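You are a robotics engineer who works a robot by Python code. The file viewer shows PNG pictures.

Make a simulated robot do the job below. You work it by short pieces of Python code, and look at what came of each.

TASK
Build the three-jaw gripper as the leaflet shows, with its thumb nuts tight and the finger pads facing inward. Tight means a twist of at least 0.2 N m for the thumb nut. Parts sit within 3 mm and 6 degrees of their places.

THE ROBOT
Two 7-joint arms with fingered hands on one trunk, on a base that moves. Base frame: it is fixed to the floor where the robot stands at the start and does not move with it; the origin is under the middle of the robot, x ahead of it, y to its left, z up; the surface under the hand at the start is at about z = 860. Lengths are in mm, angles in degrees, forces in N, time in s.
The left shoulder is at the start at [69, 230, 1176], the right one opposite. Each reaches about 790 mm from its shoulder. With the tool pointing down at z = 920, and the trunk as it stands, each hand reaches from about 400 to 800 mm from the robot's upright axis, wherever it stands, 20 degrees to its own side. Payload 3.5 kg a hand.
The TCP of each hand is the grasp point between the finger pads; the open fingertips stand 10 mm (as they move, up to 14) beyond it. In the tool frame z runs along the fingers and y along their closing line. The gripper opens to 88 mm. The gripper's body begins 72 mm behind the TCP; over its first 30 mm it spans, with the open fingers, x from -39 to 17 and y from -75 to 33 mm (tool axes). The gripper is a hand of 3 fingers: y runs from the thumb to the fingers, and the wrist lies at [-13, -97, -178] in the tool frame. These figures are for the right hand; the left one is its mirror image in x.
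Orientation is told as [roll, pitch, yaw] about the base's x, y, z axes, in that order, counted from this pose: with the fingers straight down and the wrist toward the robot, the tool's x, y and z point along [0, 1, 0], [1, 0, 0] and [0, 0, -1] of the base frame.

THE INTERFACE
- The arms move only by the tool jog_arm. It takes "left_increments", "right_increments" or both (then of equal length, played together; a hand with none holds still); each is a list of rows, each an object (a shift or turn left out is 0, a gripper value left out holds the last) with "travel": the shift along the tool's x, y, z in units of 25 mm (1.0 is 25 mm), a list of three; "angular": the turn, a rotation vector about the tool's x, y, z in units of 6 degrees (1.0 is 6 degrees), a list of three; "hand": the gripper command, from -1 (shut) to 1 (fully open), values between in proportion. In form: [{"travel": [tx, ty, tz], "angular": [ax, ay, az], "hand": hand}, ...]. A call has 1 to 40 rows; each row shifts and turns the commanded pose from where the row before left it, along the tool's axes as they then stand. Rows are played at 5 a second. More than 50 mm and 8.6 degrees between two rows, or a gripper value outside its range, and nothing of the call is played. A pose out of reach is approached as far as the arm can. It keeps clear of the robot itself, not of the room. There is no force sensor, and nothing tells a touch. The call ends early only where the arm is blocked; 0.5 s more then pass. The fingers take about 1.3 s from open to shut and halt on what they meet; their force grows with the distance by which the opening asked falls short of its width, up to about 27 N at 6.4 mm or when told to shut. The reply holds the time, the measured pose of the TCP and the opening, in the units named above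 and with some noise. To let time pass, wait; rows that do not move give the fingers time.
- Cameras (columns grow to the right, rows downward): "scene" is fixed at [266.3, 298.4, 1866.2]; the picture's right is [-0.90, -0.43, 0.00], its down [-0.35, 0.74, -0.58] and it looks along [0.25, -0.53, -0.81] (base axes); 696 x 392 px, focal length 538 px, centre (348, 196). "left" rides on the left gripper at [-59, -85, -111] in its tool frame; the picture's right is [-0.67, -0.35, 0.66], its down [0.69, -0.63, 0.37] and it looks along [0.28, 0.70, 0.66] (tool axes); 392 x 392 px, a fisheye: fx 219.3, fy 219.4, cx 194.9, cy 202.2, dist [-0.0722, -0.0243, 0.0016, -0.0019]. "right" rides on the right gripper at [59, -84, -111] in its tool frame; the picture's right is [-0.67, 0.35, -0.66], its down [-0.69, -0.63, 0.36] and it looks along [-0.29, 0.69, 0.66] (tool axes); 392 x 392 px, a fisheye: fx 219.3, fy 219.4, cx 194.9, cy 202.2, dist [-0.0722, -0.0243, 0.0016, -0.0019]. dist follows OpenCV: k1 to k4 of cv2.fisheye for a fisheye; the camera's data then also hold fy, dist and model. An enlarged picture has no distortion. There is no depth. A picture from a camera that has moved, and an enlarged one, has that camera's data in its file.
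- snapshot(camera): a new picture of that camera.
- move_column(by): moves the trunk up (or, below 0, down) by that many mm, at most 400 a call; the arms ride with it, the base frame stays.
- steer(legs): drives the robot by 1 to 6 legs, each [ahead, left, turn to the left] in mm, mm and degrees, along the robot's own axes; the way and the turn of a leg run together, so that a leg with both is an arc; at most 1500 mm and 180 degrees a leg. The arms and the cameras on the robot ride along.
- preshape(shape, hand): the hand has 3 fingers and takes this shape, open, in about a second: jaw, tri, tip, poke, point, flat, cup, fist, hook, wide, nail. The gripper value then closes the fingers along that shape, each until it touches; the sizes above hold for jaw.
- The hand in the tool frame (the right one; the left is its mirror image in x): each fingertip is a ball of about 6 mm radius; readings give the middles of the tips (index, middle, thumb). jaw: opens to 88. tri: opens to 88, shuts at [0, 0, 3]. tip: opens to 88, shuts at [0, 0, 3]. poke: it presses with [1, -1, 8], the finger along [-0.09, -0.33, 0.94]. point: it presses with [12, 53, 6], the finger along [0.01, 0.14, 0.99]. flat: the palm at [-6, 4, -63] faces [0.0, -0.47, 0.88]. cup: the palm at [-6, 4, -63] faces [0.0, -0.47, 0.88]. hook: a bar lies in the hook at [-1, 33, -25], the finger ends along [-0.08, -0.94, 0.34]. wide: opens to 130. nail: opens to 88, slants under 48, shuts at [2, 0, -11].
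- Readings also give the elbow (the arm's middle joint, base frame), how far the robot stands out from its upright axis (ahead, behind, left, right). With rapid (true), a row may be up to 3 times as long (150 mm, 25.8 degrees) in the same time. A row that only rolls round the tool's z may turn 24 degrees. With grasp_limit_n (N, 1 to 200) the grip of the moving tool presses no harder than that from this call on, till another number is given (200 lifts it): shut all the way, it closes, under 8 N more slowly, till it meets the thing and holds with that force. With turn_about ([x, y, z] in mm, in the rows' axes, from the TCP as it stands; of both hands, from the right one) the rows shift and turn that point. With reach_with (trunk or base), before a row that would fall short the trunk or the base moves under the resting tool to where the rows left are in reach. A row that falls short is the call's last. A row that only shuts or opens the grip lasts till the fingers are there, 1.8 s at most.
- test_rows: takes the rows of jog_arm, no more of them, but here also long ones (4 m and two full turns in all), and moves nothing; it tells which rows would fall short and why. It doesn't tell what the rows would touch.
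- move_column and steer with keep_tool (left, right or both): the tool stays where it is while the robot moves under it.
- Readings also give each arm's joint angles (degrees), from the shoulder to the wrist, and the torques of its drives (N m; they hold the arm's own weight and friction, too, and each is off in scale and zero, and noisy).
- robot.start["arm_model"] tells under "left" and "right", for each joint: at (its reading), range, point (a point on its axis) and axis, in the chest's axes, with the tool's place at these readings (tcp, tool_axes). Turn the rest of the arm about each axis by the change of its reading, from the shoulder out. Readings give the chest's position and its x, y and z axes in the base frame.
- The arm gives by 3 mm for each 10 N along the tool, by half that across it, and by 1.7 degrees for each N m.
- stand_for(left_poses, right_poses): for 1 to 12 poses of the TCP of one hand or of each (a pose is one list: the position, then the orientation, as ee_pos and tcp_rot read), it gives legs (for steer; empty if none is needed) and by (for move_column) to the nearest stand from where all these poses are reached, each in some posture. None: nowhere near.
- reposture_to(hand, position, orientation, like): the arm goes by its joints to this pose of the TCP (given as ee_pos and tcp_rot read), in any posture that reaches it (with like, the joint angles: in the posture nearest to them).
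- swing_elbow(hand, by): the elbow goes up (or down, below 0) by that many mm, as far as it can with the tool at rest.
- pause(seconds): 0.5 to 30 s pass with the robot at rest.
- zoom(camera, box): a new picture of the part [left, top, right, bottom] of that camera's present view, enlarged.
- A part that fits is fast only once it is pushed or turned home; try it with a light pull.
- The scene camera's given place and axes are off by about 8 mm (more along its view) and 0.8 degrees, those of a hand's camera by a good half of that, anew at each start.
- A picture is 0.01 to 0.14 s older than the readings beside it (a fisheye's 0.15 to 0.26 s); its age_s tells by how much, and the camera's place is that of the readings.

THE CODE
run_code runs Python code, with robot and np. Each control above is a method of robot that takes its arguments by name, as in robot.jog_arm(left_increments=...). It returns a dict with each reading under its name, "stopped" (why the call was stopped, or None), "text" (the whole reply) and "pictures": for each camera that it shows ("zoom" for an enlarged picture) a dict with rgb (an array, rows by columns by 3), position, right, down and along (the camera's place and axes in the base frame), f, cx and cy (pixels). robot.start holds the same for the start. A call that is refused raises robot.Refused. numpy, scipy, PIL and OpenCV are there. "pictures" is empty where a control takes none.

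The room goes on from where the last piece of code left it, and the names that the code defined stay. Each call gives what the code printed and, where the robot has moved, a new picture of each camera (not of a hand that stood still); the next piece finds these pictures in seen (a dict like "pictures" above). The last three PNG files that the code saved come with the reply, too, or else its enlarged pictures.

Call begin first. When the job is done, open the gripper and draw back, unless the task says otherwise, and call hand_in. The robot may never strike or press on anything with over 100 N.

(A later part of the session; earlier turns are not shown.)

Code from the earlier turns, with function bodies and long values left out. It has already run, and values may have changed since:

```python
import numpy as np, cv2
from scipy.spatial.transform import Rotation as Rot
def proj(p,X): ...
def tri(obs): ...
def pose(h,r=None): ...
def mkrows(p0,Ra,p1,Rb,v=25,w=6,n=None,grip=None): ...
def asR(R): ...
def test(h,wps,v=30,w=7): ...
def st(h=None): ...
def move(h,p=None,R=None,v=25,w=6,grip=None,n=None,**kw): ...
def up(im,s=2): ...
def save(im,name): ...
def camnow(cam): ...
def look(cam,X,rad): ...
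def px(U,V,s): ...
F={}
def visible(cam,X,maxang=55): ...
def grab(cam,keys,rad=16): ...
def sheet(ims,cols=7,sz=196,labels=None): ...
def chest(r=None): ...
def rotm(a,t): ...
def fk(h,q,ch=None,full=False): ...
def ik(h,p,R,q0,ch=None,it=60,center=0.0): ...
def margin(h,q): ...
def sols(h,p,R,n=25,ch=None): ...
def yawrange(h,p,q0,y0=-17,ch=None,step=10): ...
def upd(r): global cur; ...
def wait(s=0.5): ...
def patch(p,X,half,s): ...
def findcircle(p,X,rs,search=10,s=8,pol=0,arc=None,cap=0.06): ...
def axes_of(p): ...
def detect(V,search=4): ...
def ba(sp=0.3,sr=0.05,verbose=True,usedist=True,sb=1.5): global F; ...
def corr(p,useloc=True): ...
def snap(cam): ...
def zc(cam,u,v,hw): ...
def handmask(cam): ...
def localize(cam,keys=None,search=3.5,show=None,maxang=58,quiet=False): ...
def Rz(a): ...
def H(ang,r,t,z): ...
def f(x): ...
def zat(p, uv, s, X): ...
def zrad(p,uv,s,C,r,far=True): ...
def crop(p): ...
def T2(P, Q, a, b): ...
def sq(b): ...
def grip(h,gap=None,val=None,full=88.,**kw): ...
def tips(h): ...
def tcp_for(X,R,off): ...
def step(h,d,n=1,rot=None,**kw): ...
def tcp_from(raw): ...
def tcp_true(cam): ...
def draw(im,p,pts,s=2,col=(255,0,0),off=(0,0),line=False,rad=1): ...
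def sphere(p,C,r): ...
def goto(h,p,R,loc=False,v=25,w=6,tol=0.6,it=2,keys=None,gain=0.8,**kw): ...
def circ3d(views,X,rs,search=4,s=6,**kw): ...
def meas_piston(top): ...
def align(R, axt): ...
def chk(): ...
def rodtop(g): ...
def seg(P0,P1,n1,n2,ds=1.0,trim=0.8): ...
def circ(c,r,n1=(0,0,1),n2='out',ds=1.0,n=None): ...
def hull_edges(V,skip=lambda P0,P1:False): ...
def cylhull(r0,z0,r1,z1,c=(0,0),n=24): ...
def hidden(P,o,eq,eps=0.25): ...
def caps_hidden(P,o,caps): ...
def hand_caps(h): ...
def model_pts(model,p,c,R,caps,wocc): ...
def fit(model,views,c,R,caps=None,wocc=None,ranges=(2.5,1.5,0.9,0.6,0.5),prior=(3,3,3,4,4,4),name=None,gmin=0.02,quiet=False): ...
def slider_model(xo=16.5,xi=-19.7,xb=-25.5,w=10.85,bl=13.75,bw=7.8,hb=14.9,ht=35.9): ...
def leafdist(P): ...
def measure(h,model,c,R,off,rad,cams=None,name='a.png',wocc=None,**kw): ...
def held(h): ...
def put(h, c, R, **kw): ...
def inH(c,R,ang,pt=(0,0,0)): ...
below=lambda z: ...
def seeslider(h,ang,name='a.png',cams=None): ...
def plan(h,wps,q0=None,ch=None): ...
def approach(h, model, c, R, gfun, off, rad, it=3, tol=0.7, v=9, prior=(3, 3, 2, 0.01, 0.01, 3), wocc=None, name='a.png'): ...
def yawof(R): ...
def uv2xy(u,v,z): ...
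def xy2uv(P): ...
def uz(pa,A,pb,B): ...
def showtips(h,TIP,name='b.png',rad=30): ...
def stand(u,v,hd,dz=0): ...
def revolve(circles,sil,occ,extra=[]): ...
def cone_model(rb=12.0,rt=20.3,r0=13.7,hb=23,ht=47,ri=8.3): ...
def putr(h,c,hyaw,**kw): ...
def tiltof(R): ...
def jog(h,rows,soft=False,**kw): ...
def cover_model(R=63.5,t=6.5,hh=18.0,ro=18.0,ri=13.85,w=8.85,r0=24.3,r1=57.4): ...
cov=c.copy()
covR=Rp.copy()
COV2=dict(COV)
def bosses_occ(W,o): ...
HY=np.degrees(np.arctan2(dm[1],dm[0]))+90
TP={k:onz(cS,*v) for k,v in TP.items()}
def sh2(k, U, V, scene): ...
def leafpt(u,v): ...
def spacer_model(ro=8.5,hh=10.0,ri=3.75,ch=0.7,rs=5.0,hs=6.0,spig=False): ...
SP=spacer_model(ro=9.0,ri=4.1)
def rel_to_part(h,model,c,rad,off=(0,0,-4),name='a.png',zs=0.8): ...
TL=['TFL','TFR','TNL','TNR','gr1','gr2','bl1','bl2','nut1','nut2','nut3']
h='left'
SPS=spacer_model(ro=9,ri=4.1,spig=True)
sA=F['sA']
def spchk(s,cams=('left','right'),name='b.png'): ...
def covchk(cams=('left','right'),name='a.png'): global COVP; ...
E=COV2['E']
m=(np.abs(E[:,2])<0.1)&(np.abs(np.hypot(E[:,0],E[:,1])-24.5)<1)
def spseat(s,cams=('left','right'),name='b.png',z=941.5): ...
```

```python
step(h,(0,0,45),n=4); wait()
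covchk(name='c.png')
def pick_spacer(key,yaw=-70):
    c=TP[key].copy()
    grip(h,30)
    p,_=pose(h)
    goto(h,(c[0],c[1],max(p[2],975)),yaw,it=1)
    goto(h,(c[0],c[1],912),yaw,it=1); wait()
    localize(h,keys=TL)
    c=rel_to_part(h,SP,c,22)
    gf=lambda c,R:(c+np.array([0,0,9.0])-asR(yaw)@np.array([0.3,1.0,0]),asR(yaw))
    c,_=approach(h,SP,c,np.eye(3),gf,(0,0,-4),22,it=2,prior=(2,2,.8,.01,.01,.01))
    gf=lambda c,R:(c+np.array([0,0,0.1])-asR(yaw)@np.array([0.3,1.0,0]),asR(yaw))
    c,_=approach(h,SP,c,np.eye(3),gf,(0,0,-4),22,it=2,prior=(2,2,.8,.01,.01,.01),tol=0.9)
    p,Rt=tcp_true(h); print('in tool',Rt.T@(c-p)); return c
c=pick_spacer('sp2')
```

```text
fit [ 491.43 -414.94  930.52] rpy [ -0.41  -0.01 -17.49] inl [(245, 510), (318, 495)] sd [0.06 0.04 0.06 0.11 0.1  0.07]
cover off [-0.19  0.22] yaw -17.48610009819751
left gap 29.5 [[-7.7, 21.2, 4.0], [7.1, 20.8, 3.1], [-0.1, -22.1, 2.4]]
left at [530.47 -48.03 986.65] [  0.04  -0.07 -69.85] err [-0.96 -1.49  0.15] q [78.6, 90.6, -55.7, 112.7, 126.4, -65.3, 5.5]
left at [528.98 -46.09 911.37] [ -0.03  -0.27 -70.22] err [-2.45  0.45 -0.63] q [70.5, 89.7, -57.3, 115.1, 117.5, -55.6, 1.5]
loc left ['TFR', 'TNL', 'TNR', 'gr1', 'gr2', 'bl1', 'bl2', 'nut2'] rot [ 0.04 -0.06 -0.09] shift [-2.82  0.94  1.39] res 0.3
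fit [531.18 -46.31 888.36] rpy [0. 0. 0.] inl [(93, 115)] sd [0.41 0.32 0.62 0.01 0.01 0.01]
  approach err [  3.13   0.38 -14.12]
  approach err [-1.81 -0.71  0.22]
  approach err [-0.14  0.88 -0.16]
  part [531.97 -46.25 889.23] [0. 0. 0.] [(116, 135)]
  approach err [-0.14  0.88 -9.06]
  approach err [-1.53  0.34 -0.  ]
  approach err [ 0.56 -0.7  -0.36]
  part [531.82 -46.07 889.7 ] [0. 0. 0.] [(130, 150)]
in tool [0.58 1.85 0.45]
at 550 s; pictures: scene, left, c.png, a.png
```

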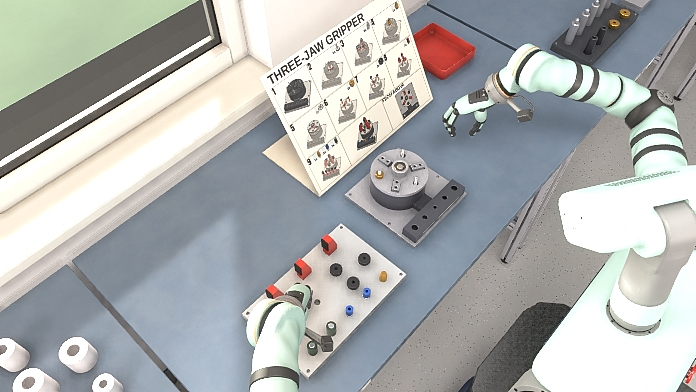

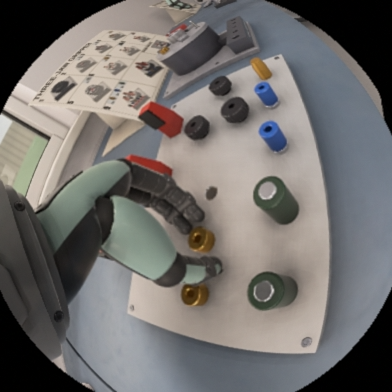

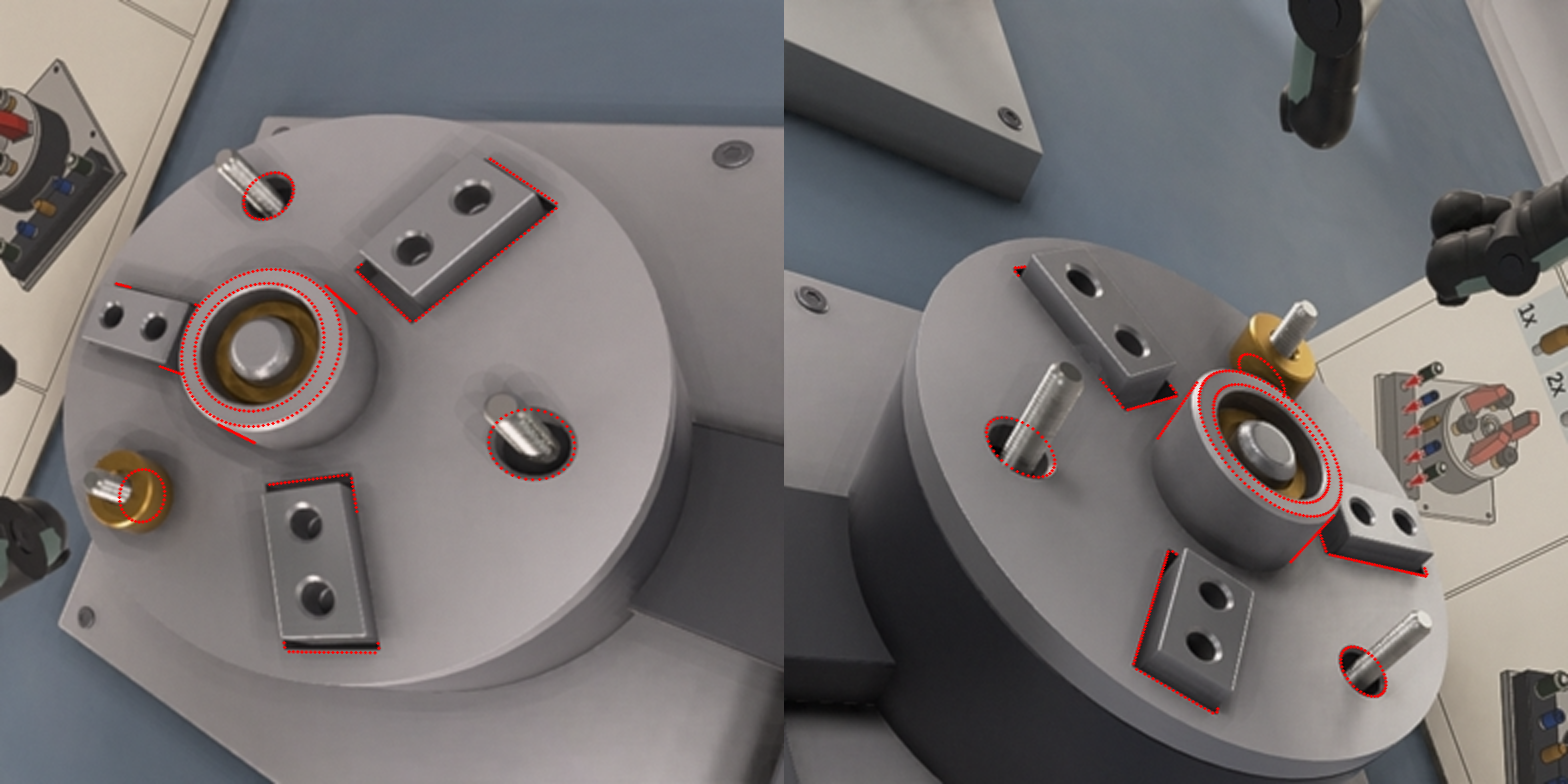

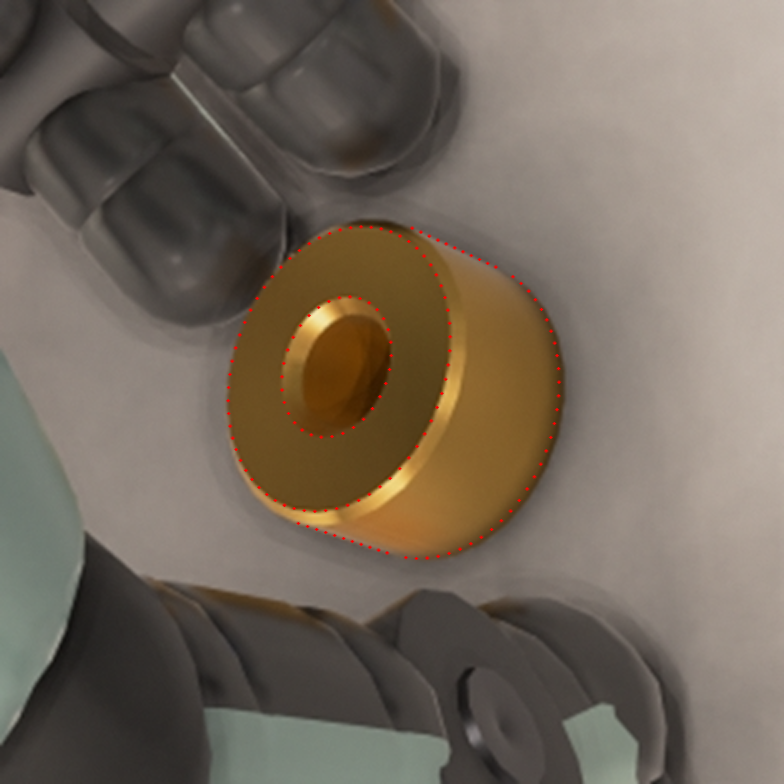

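```python
def lift_spacer(c):
    grip(h,val=-1,grasp_limit_n=8); wait(1.0); tips(h)
    step(h,(0,0,12),n=3); step(h,(0,0,85),n=5); wait(); tips(h)
    p,Rt=tcp_true(h)
    return measure(h,SPS,p+Rt@np.array([0.7,1.7,0.4]),np.eye(3),(0,0,-6),20,cams=['left'],name='a.png',prior=(2,2,1,3,3,.01))
lift_spacer(c)
def over_stud(s,yaw,chk=spchk,hh=16,cams=('left','right')):
    putr(h,(s[0],s[1],985),yaw,it=1); wait(); localize(h,quiet=True)
    putr(h,(s[0],s[1],s[2]+hh+4.5),yaw,loc=True,it=2); wait()
    b,c2,R2=chk(s,cams)
    for i in range(3):
        if np.linalg.norm(b[:2])<0.55: break
        step(h,(-b[0]*.7,-b[1]*.7,0.3*(3-b[2]))); wait()
        b,c2,R2=chk(s,cams)
    return b,c2,R2
sC=F['sC']
b,c2,R2=over_stud(sC,-95)
```

```text
left gap 14.5 [[-7.1, 11.9, 2.7], [6.9, 11.8, 2.6], [-0.5, -11.7, 2.0]]
left gap 14.4 [[-7.1, 11.9, 2.7], [7.6, 12.3, 3.0], [-1.7, -11.2, 2.1]]
left gap 12.3 [[-7.1, 11.9, 2.7], [7.6, 12.3, 3.0], [1.4, -11.3, 1.8]]
fit [532.89 -45.8  985.95] rpy [-1.74  1.75 -0.03] inl [(74, 89)] sd [0.5  0.41 0.67 1.25 0.71 0.01]
  in hand [1.05 0.54 0.35] part z in tool [  2.17  -1.38 -57.24]
left at [ 443.24 -403.23  983.59] [  1.77   1.58 -94.88] err [-3.1  -1.63 -1.73] q [102.1, 28.1, -63.9, 80.5, 112.8, -75.6, 16.5]
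left at [ 445.1  -401.19  973.78] [  2.26   1.6  -94.86] err [-1.24  0.41  1.22] q [101.9, 28.5, -63.9, 81.5, 111.6, -75.4, 16.9]
fit [ 446.27 -402.14  973.18] rpy [ -0.09   0.33 -25.18] inl [(62, 83), (54, 62)] sd [0.09 0.11 0.11 1.01 0.64 0.01]
  in hand [1.24 0.85 0.61] part z in tool [  2.59  -1.58 -57.22]
bottom [-1.19  0.1   5.45] top z 973.1841636254957
fit [ 445.88 -402.58  972.9 ] rpy [  1.88   0.21 -25.15] inl [(65, 84), (58, 69)] sd [0.09 0.09 0.1  0.92 0.57 0.01]
  in hand [0.53 0.82 0.05] part z in tool [  1.86   0.25 -57.27]
bottom [-1.31  0.14  5.18] top z 972.9039457937315
fit [ 447.03 -401.72  972.11] rpy [  2.24   0.29 -25.15] inl [(67, 84), (53, 68)] sd [0.09 0.09 0.1  0.92 0.56 0.01]
  in hand [0.56 0.92 0.16] part z in tool [  1.8    0.69 -57.27]
bottom [-0.14  1.11  4.39] top z 972.1134537886953
fit [ 447.6  -402.64  971.02] rpy [  2.34   0.34 -25.15] inl [(67, 84), (59, 70)] sd [0.09 0.09 0.1  0.94 0.57 0.01]
  in hand [0.55 0.89 0.12] part z in tool [  1.84   0.77 -57.27]
bottom [0.43 0.21 3.3 ] top z 971.0212730320147
at 567 s; pictures: scene, left, a.png, b.png
```

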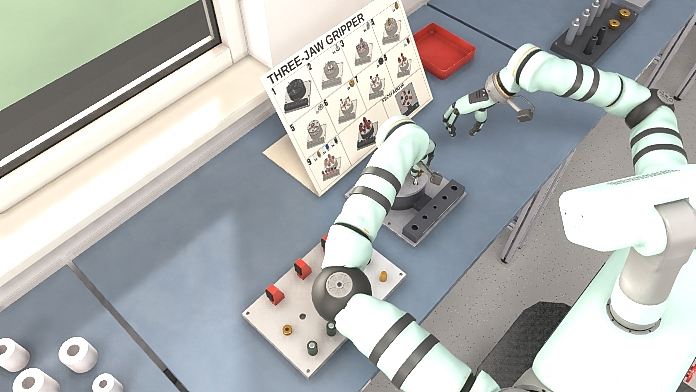

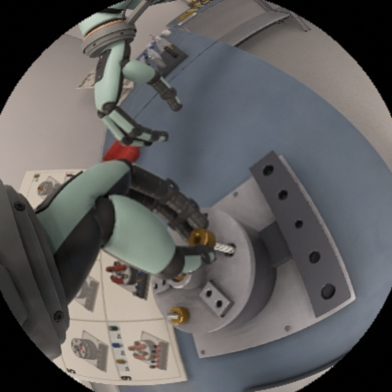

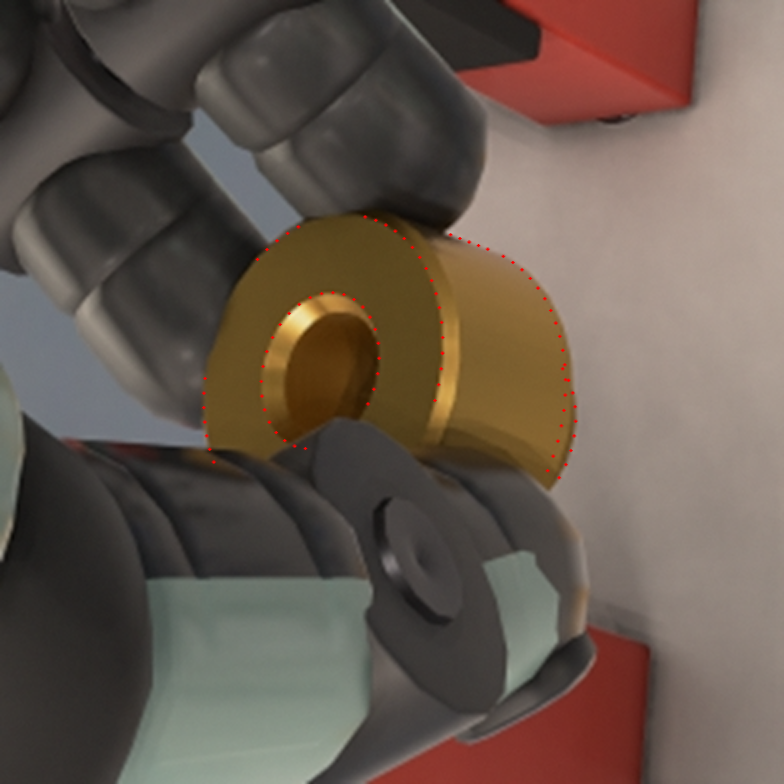

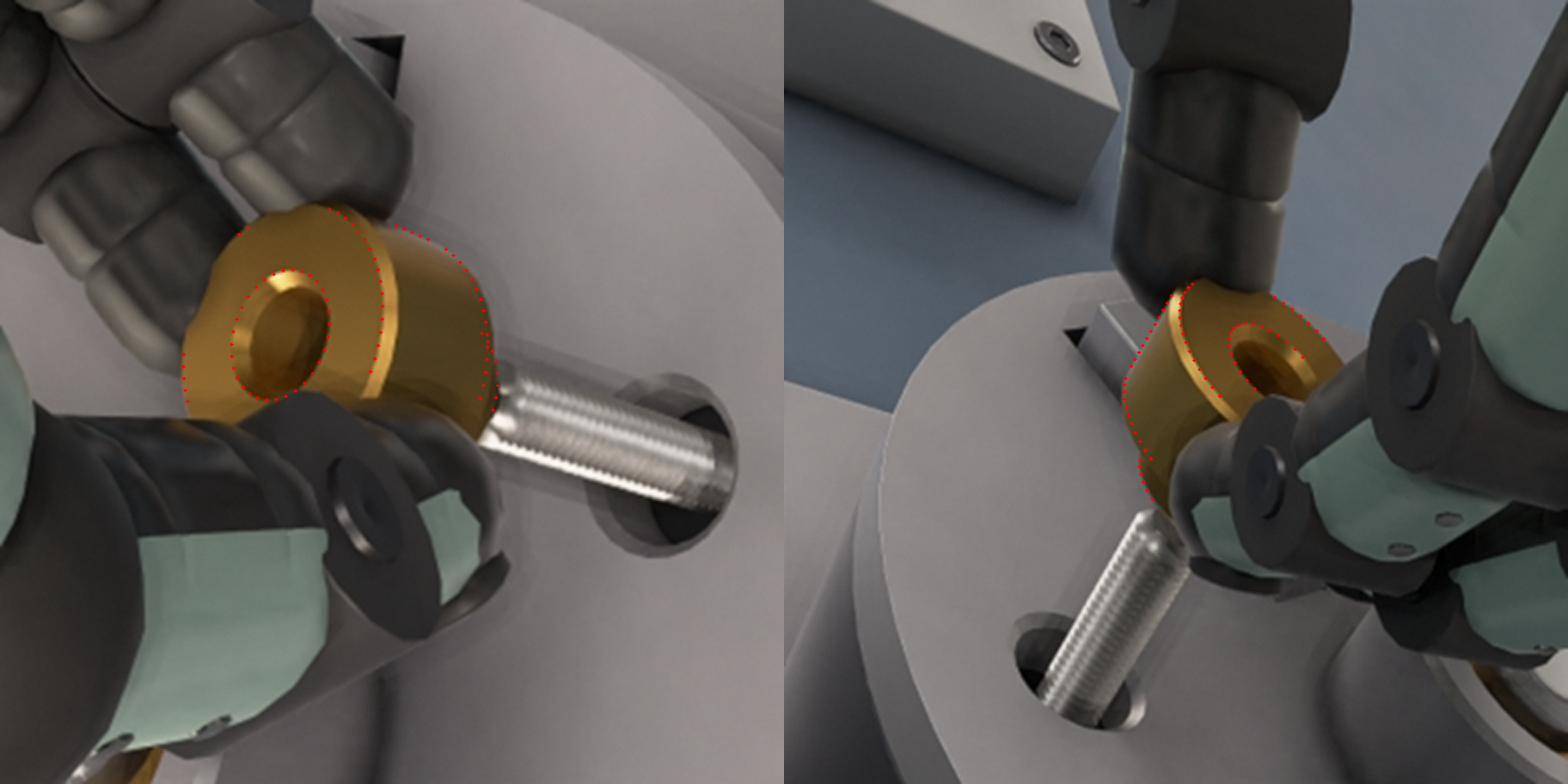

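```python
def move_pt(h,X,d,rv,n=None):
    # shift point X (riding with the tool) by d and turn by rv (deg, world) about it
    p,Rt=tcp_true(h); Q=Rot.from_rotvec(np.radians(rv)).as_matrix()
    dp=(X+np.array(d,float)+Q@(p-X))-p
    return step(h,dp,n=n or int(max(1,np.ceil(np.linalg.norm(dp)/3),np.ceil(np.linalg.norm(rv)/3))),rot=rv)
def lev(R): return np.degrees(np.cross(R[:,2],[0,0,1.]))
move_pt(h,sC+b,(-b[0]*.7,-b[1]*.7,-1),lev(R2)*0.9); wait()
b,c2,R2=spchk(sC)
if np.linalg.norm(b[:2])<0.9:
    step(h,(-b[0]*.6,-b[1]*.6,-8),n=3); wait()
    b,c2,R2=spchk(sC)
```

```text
fit [ 447.87 -401.6   970.38] rpy [  0.19  -0.03 -25.17] inl [(68, 84), (59, 68)] sd [0.08 0.1  0.1  0.89 0.57 0.01]
  in hand [0.55 0.89 0.1 ] part z in tool [  1.65   0.62 -57.27]
bottom [0.54 0.66 2.64] top z 970.3775331363354
fit [ 446.32 -402.31  962.16] rpy [  0.76  -1.48 -25.18] inl [(70, 84), (57, 65)] sd [0.08 0.09 0.1  0.89 0.58 0.01]
  in hand [0.54 0.89 0.08] part z in tool [  0.1   0.6 -57.3]
bottom [-0.57 -0.08 -5.56] top z 962.1635838573707
at 569 s; pictures: scene, left, b.png
```

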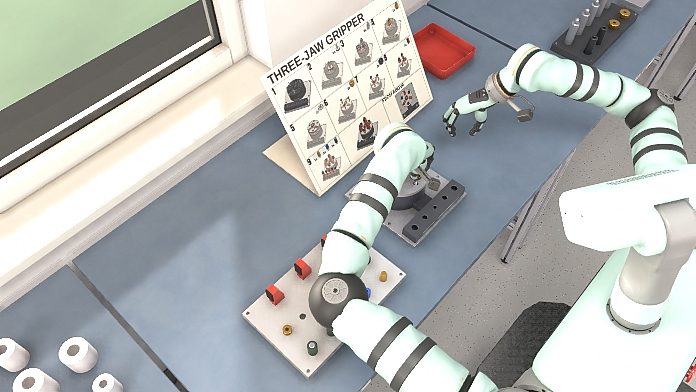

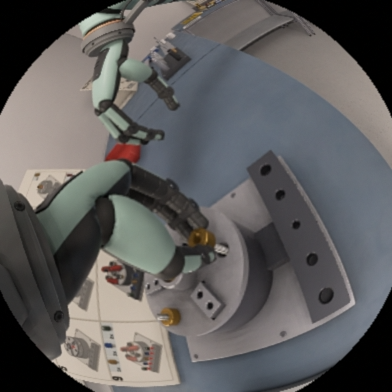

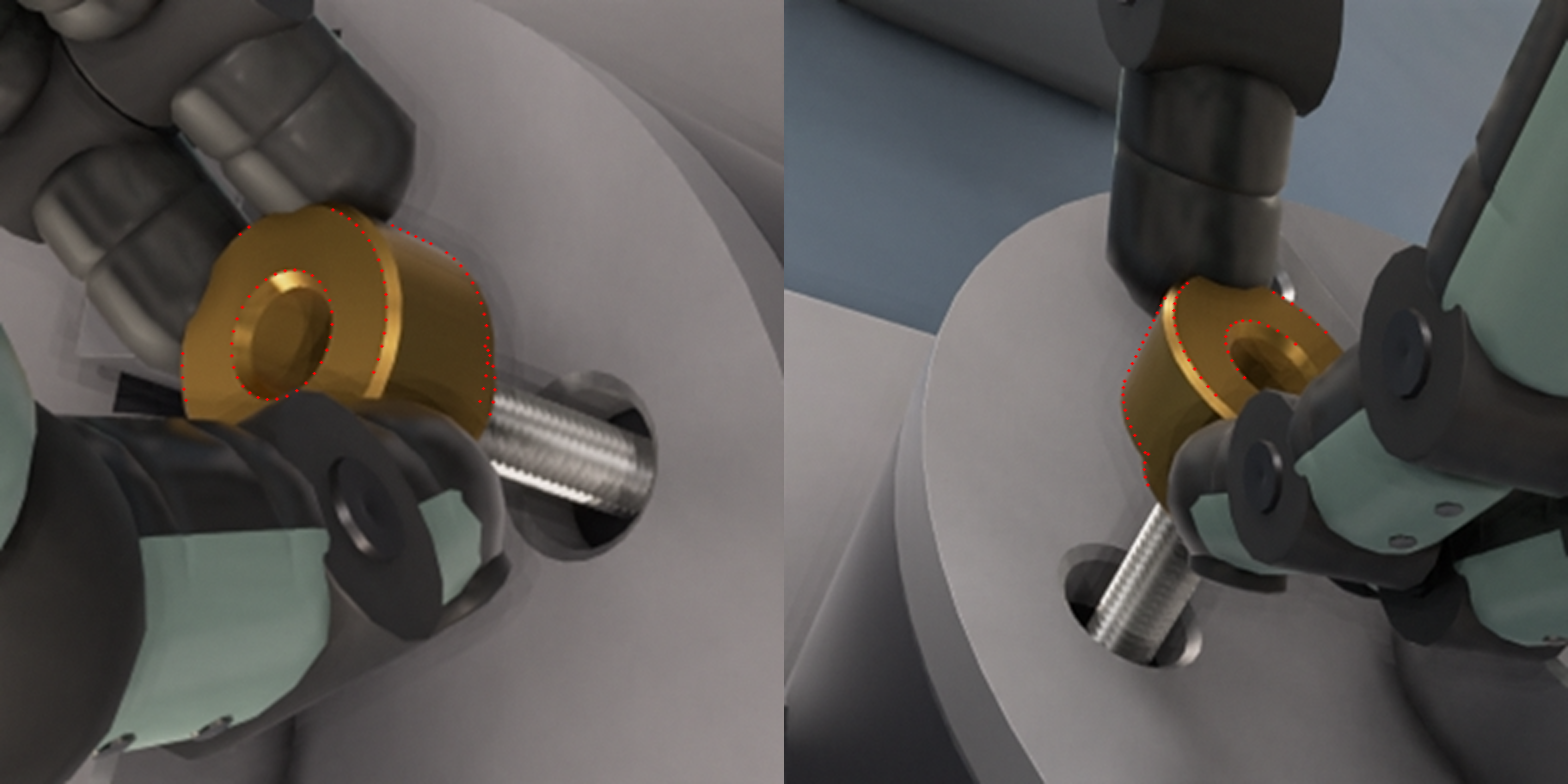

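```python
step(h,(0.7,0.2,-14),n=4); wait()
b,c2,R2=spchk(sC,name='a.png')
step(h,(-b[0]*.6,-b[1]*.6+0.2,943.2-c2[2]),n=3); wait()
b,c2,R2=spchk(sC,name='a.png')
grip(h,24); wait()
spseat(sC);
```

```text
fit [ 447.19 -402.5   949.62] rpy [  0.74  -1.02 -25.17] inl [(73, 88), (68, 79)] sd [0.08 0.09 0.1  0.9  0.55 0.01]
  in hand [0.15 0.55 0.01] part z in tool [  0.51   0.73 -57.29]
bottom [  0.18  -0.21 -18.11] top z 949.619021526702
fit [ 447.71 -402.51  941.87] rpy [  2.04   3.71 -25.14] inl [(51, 63), (40, 51)] sd [0.1  0.12 0.15 1.18 0.95 0.01]
  in hand [0.3  1.08 0.38] part z in tool [  4.44   3.61 -57.01]
bottom [ -0.35   0.67 -25.82] top z 941.8671469125173
left gap 22.3 [[-6.9, 16.8, 2.9], [8.1, 16.9, 3.0], [1.5, -18.7, 2.2]]
fit [ 447.61 -402.01  940.54] rpy [-0.32 -0.1   0.  ] inl [(121, 133), (89, 107)] sd [0.06 0.06 0.08 0.64 0.57 0.01]
spacer off [0.25 0.21] top 940.540901854528
at 574 s; pictures: scene, left, a.png, b.png
```

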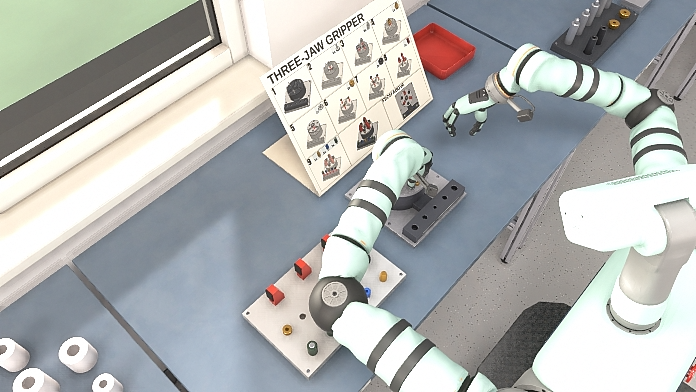

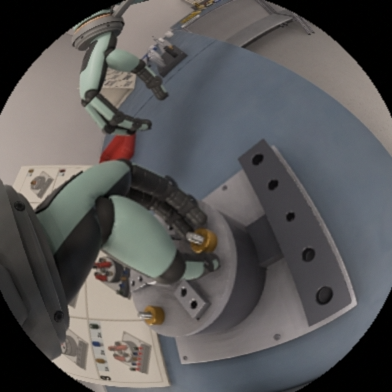

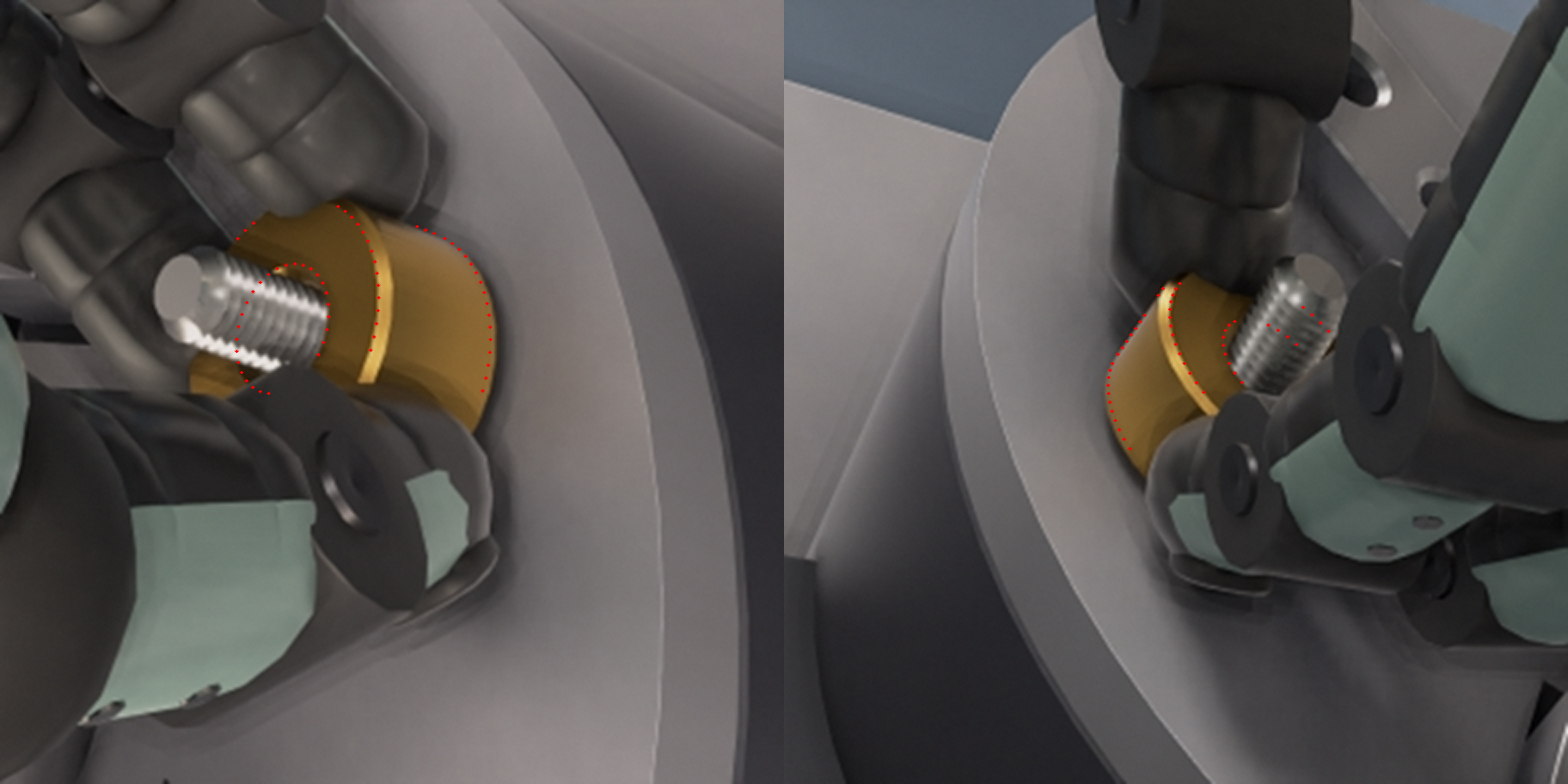

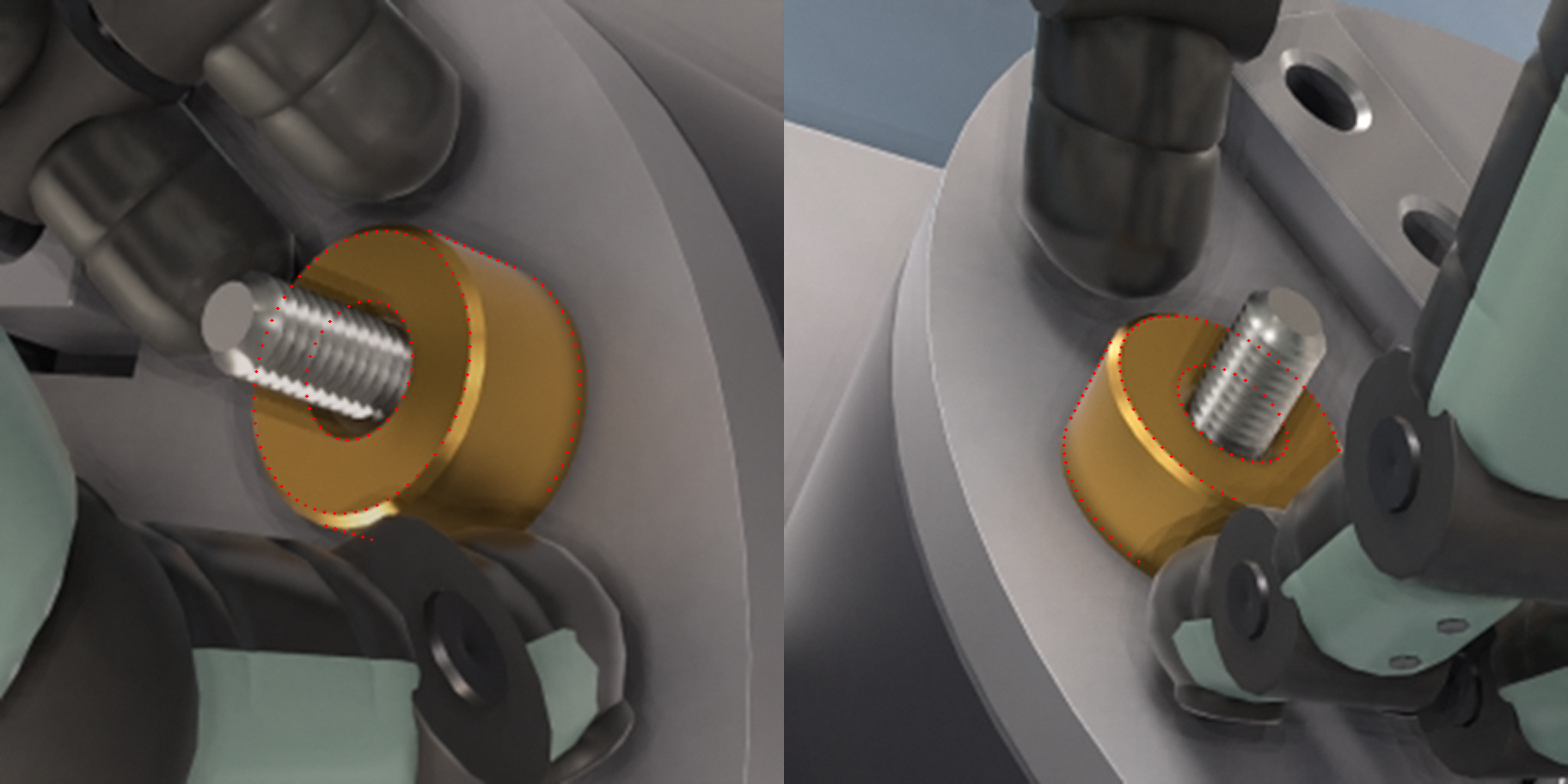

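```python
step(h,(0,0,48),n=4); wait()
goto('left',(500,-250,990),-70,it=1)
OBS1=([495,-595,985],85)
plan('right',[OBS1])
goto('right',*OBS1,it=1)
c=pick_spacer('sp1')
```

```text
left at [ 500.85 -250.96  989.16] [  0.15  -0.   -70.41] err [ 0.85 -0.96 -0.84] q [96.0, 57.4, -62.7, 105.8, 106.7, -73.6, 39.5]
[ 495 -595  985] [ 0.  0. 85.] [  92.   47.  -37.   31.  154. -141.  -35.] err 0.0 margin 10 elbow [ 240. -585. 1101.]
right at [ 494.37 -596.61  985.43] [-0.02 -0.   85.21] err [-0.63 -1.61  0.43] q [91.8, 46.3, -33.7, 32.3, 153.6, -144.0, -32.8]
left gap 29.0 [[-6.6, 20.5, 2.6], [8.2, 20.7, 2.8], [0.7, -20.6, 2.2]]
left at [544.01  -6.07 988.31] [  0.14  -0.18 -69.86] err [1.35 2.03 0.21] q [72.5, 95.6, -49.1, 109.3, 134.0, -68.5, -2.8]
left at [542.73  -9.96 911.87] [ -0.03  -0.2  -69.95] err [ 0.07 -1.86 -0.13] q [66.1, 93.2, -54.5, 111.6, 124.3, -55.9, -7.8]
loc left ['TNL', 'TNR', 'gr1', 'gr2', 'bl1', 'bl2', 'nut2'] rot [ 0.03 -0.   -0.01] shift [-3.32  0.39  1.21] res 0.14
fit [542.42  -7.83 888.49] rpy [0. 0. 0.] inl [(86, 108)] sd [0.4  0.32 0.65 0.01 0.01 0.01]
  approach err [  0.27   3.4  -14.52]
  approach err [1.68 0.18 1.34]
  approach err [-0.23 -0.83  0.28]
  part [543.24  -8.45 888.86] [0. 0. 0.] [(125, 138)]
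  approach err [-0.23 -0.83 -8.62]
  approach err [-0.62  0.85  0.72]
  approach err [ 1.61 -0.69 -0.43]
  part [543.46  -7.8  888.94] [ 0.  0. -0.] [(132, 150)]
in tool [1.59 2.18 0.54]
at 591 s; pictures: scene, right, left, a.png
```

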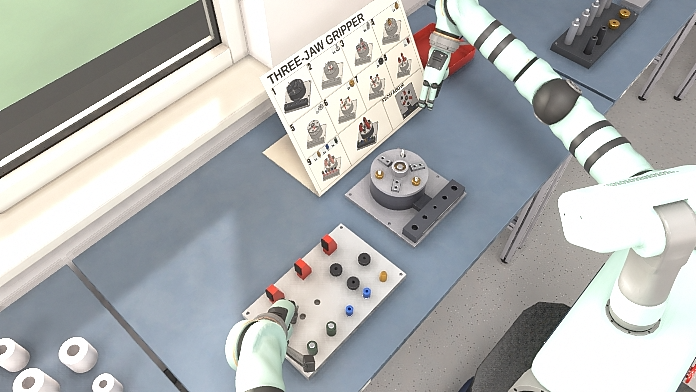

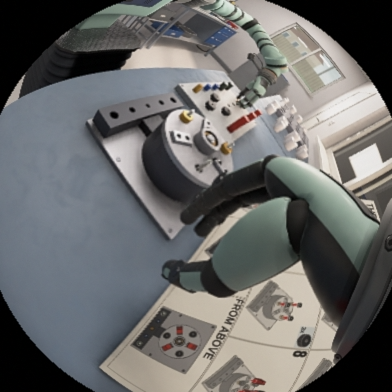

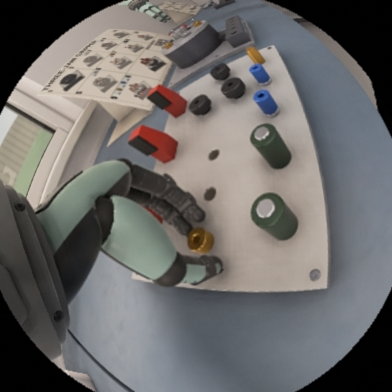

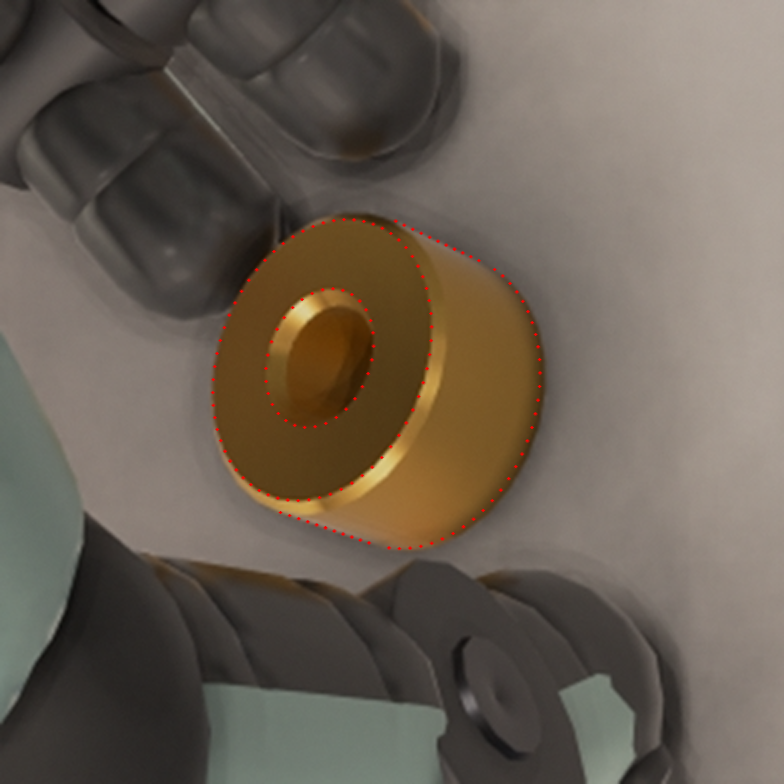

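```python
p,Rt=tcp_true(h); step(h,Rt@np.array([0.7,0.7,0])); wait()
c=rel_to_part(h,SP,c,20); p,Rt=tcp_true(h); print('in tool',Rt.T@(c-p))
lift_spacer(c)
sB=F['sB']
putr(h,(sA[0]-20,sA[1],988),-35,it=1)
b,c2,R2=over_stud(sB,-12)
```

```text
fit [543.16  -7.44 889.2 ] rpy [ 0.  0. -0.] inl [(129, 150)] sd [0.37 0.27 0.48 0.01 0.01 0.01]
in tool [1.38 1.83 0.3 ]
left gap 13.1 [[-7.4, 10.0, 2.8], [8.2, 13.1, 3.5], [-0.1, -12.8, 2.0]]
left gap 11.9 [[-8.6, 9.8, 4.3], [8.2, 13.1, 3.5], [-1.3, -11.6, 1.9]]
left gap 12.3 [[-8.3, 9.4, 3.4], [7.1, 11.9, 2.6], [-0.2, -12.0, 1.8]]
fit [545.18  -6.31 986.41] rpy [-1.44  1.24 -0.02] inl [(58, 67)] sd [0.58 0.49 0.78 1.67 0.86 0.01]
  in hand [ 2.08 -0.37  0.36] part z in tool [  1.48  -0.71 -57.28]
left at [ 505.15 -383.26  988.83] [  1.71   0.54 -34.64] err [1.1  1.98 0.53] q [111.6, 29.3, -74.4, 83.6, 94.5, -90.3, 90.6]
left at [ 502.36 -464.95  985.49] [  1.54   0.58 -12.21] err [-0.12 -2.91  0.18] q [119.5, 5.0, -78.6, 48.8, 99.0, -98.8, 105.5]
left at [ 501.88 -462.61  971.77] [  1.48   0.58 -12.18] err [-0.59 -0.57 -0.6 ] q [118.1, 5.3, -79.3, 50.6, 97.7, -98.0, 106.8]
fit [ 502.97 -460.32  970.68] rpy [ 1.99 -2.19 58.16] inl [(49, 55), (85, 106)] sd [0.13 0.12 0.11 0.58 0.76 0.01]
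  in hand [2.37 0.53 1.14] part z in tool [ -1.25   0.55 -57.28]
bottom [0.28 0.42 3.15] top z 970.6846067412245
at 607 s; pictures: scene, left, a.png, b.png
```

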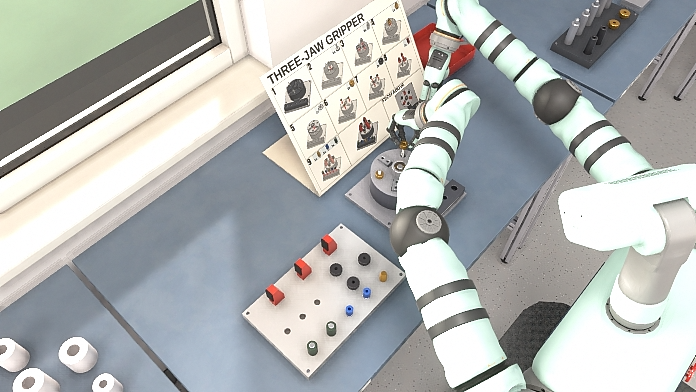

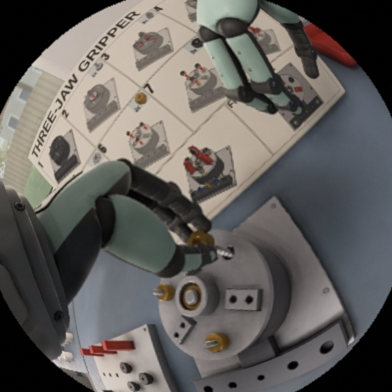

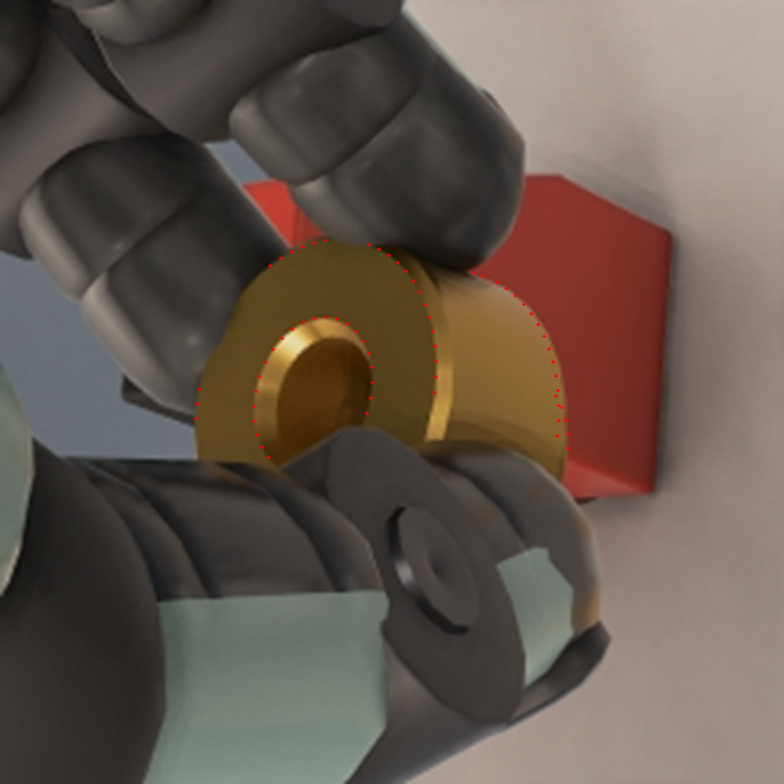

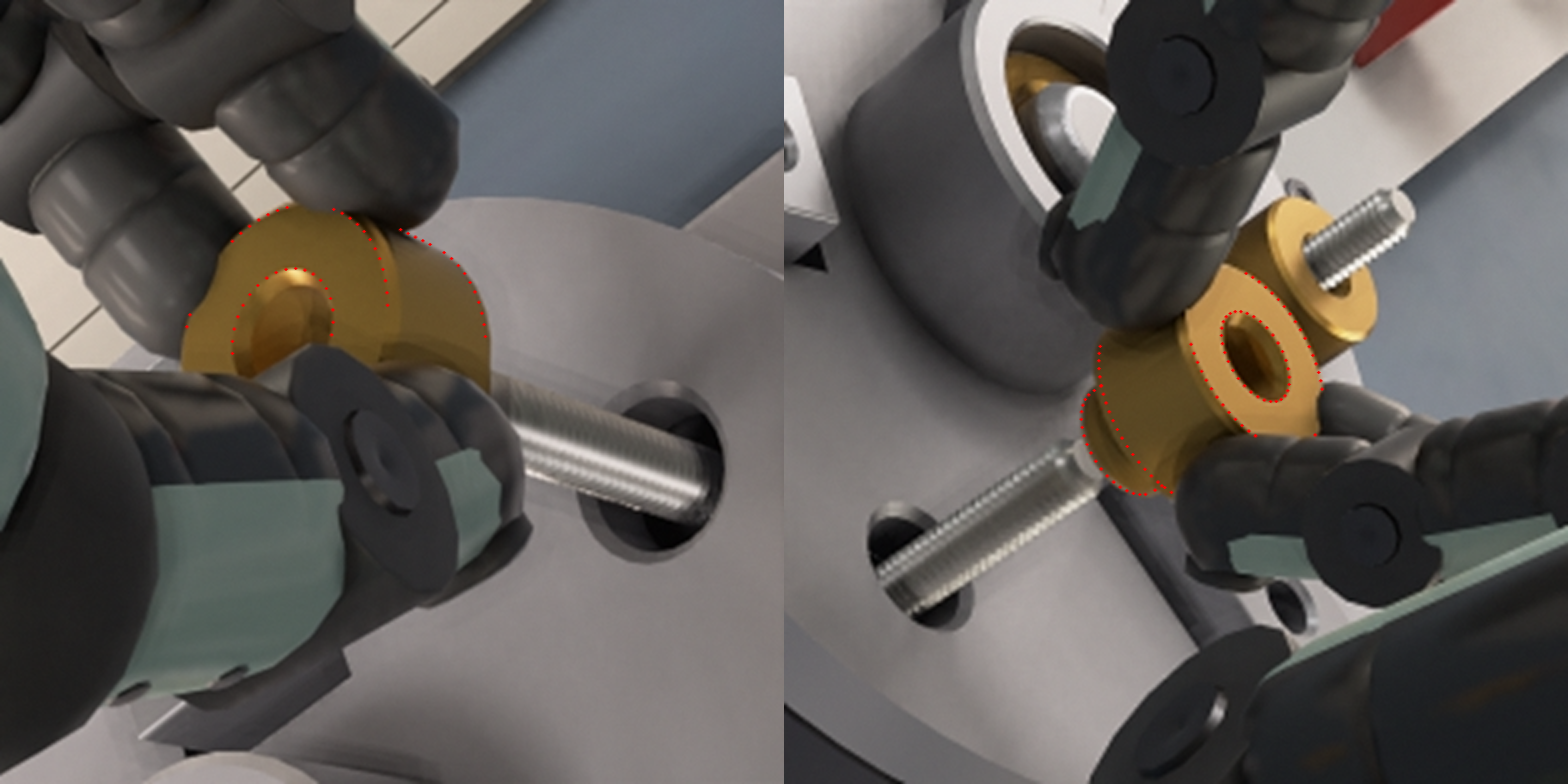

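```python
move_pt(h,sB+b,(-b[0]*.5,-b[1]*.5,-0.5),lev(R2)*0.8); wait()
b,c2,R2=spchk(sB)
if np.linalg.norm(b[:2])<1.0:
    step(h,(-b[0]*.6,-b[1]*.6,-8),n=3); wait()
    b,c2,R2=spchk(sB)
```

```text
fit [ 502.57 -459.97  971.07] rpy [ 0.91 -0.47 58.5 ] inl [(51, 55), (83, 109)] sd [0.13 0.11 0.11 0.56 0.73 0.01]
  in hand [2.39 0.48 1.11] part z in tool [ -1.34   0.72 -57.28]
bottom [-0.13  0.2   3.51] top z 971.06796179148
fit [ 503.65 -459.4   963.53] rpy [ 1.16  3.09 58.49] inl [(46, 57), (83, 101)] sd [0.14 0.13 0.12 0.57 0.82 0.01]
  in hand [2.77 0.37 1.2 ] part z in tool [  1.9    2.14 -57.23]
bottom [ 0.37 -0.04 -4.  ] top z 963.5297666045767
at 609 s; pictures: scene, left, b.png
```

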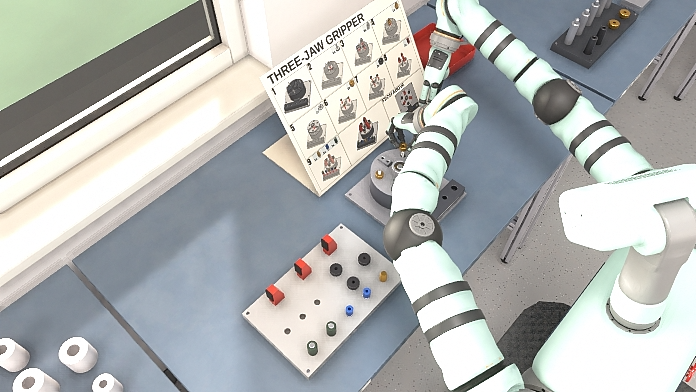

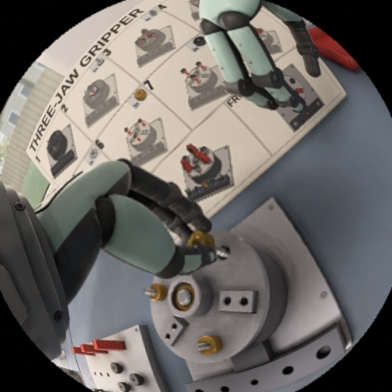

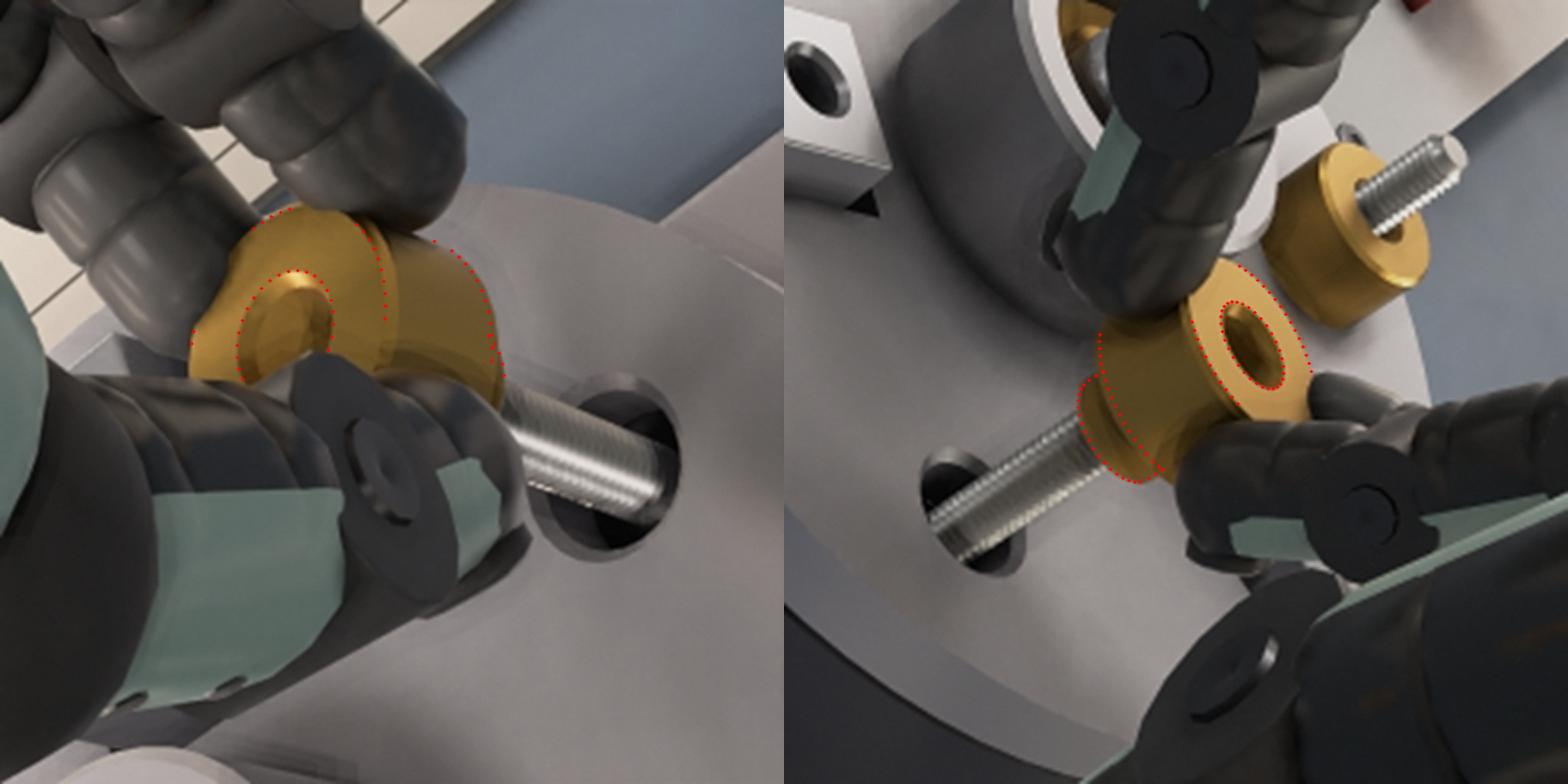

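```python
step(h,(-0.8,-0.3,-8),n=3); wait()
b,c2,R2=spchk(sB,name='a.png')
step(h,(-(c2[0]-sB[0])*.6,-(c2[1]-sB[1])*.6,948.5-c2[2]),n=3); wait()
b,c2,R2=spchk(sB,name='a.png')
step(h,(-(c2[0]-sB[0])*.6,-(c2[1]-sB[1])*.6,943.5-c2[2]),n=3); wait()
b,c2,R2=spchk(sB,name='a.png')
grip(h,24); wait()
spseat(sB);
```

```text
fit [ 502.87 -459.22  954.08] rpy [ 1.11  1.27 58.48] inl [(43, 54), (80, 98)] sd [0.14 0.13 0.12 0.6  0.81 0.01]
  in hand [2.72 0.48 1.32] part z in tool [  0.18   1.57 -57.28]
bottom [ -0.13   0.57 -13.48] top z 954.0774569171914
fit [ 502.54 -460.55  949.21] rpy [ 0.21  0.34 58.49] inl [(55, 64), (71, 96)] sd [0.15 0.12 0.13 0.59 0.79 0.01]
  in hand [ 3.43 -0.42  0.73] part z in tool [ -0.35   0.3  -57.3 ]
bottom [ -0.1   -0.67 -18.35] top z 949.2055631213726
fit [ 502.18 -460.03  942.41] rpy [ 0.24  1.31 58.47] inl [(30, 37), (37, 60)] sd [0.18 0.16 0.18 0.89 1.67 0.01]
  in hand [2.74 0.1  1.04] part z in tool [  0.48   0.61 -57.29]
bottom [ -0.61  -0.38 -25.15] top z 942.4085416323311
left gap 22.8 [[-7.5, 17.6, 3.3], [7.7, 17.6, 3.1], [0.8, -18.0, 1.9]]
fit [ 502.06 -459.98  940.59] rpy [ 0.34 -0.19 -0.  ] inl [(103, 126), (120, 152)] sd [0.08 0.09 0.1  0.6  0.64 0.01]
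spacer off [-0.49 -0.05] top 940.594951482594
at 616 s; pictures: scene, left, a.png, b.png
```

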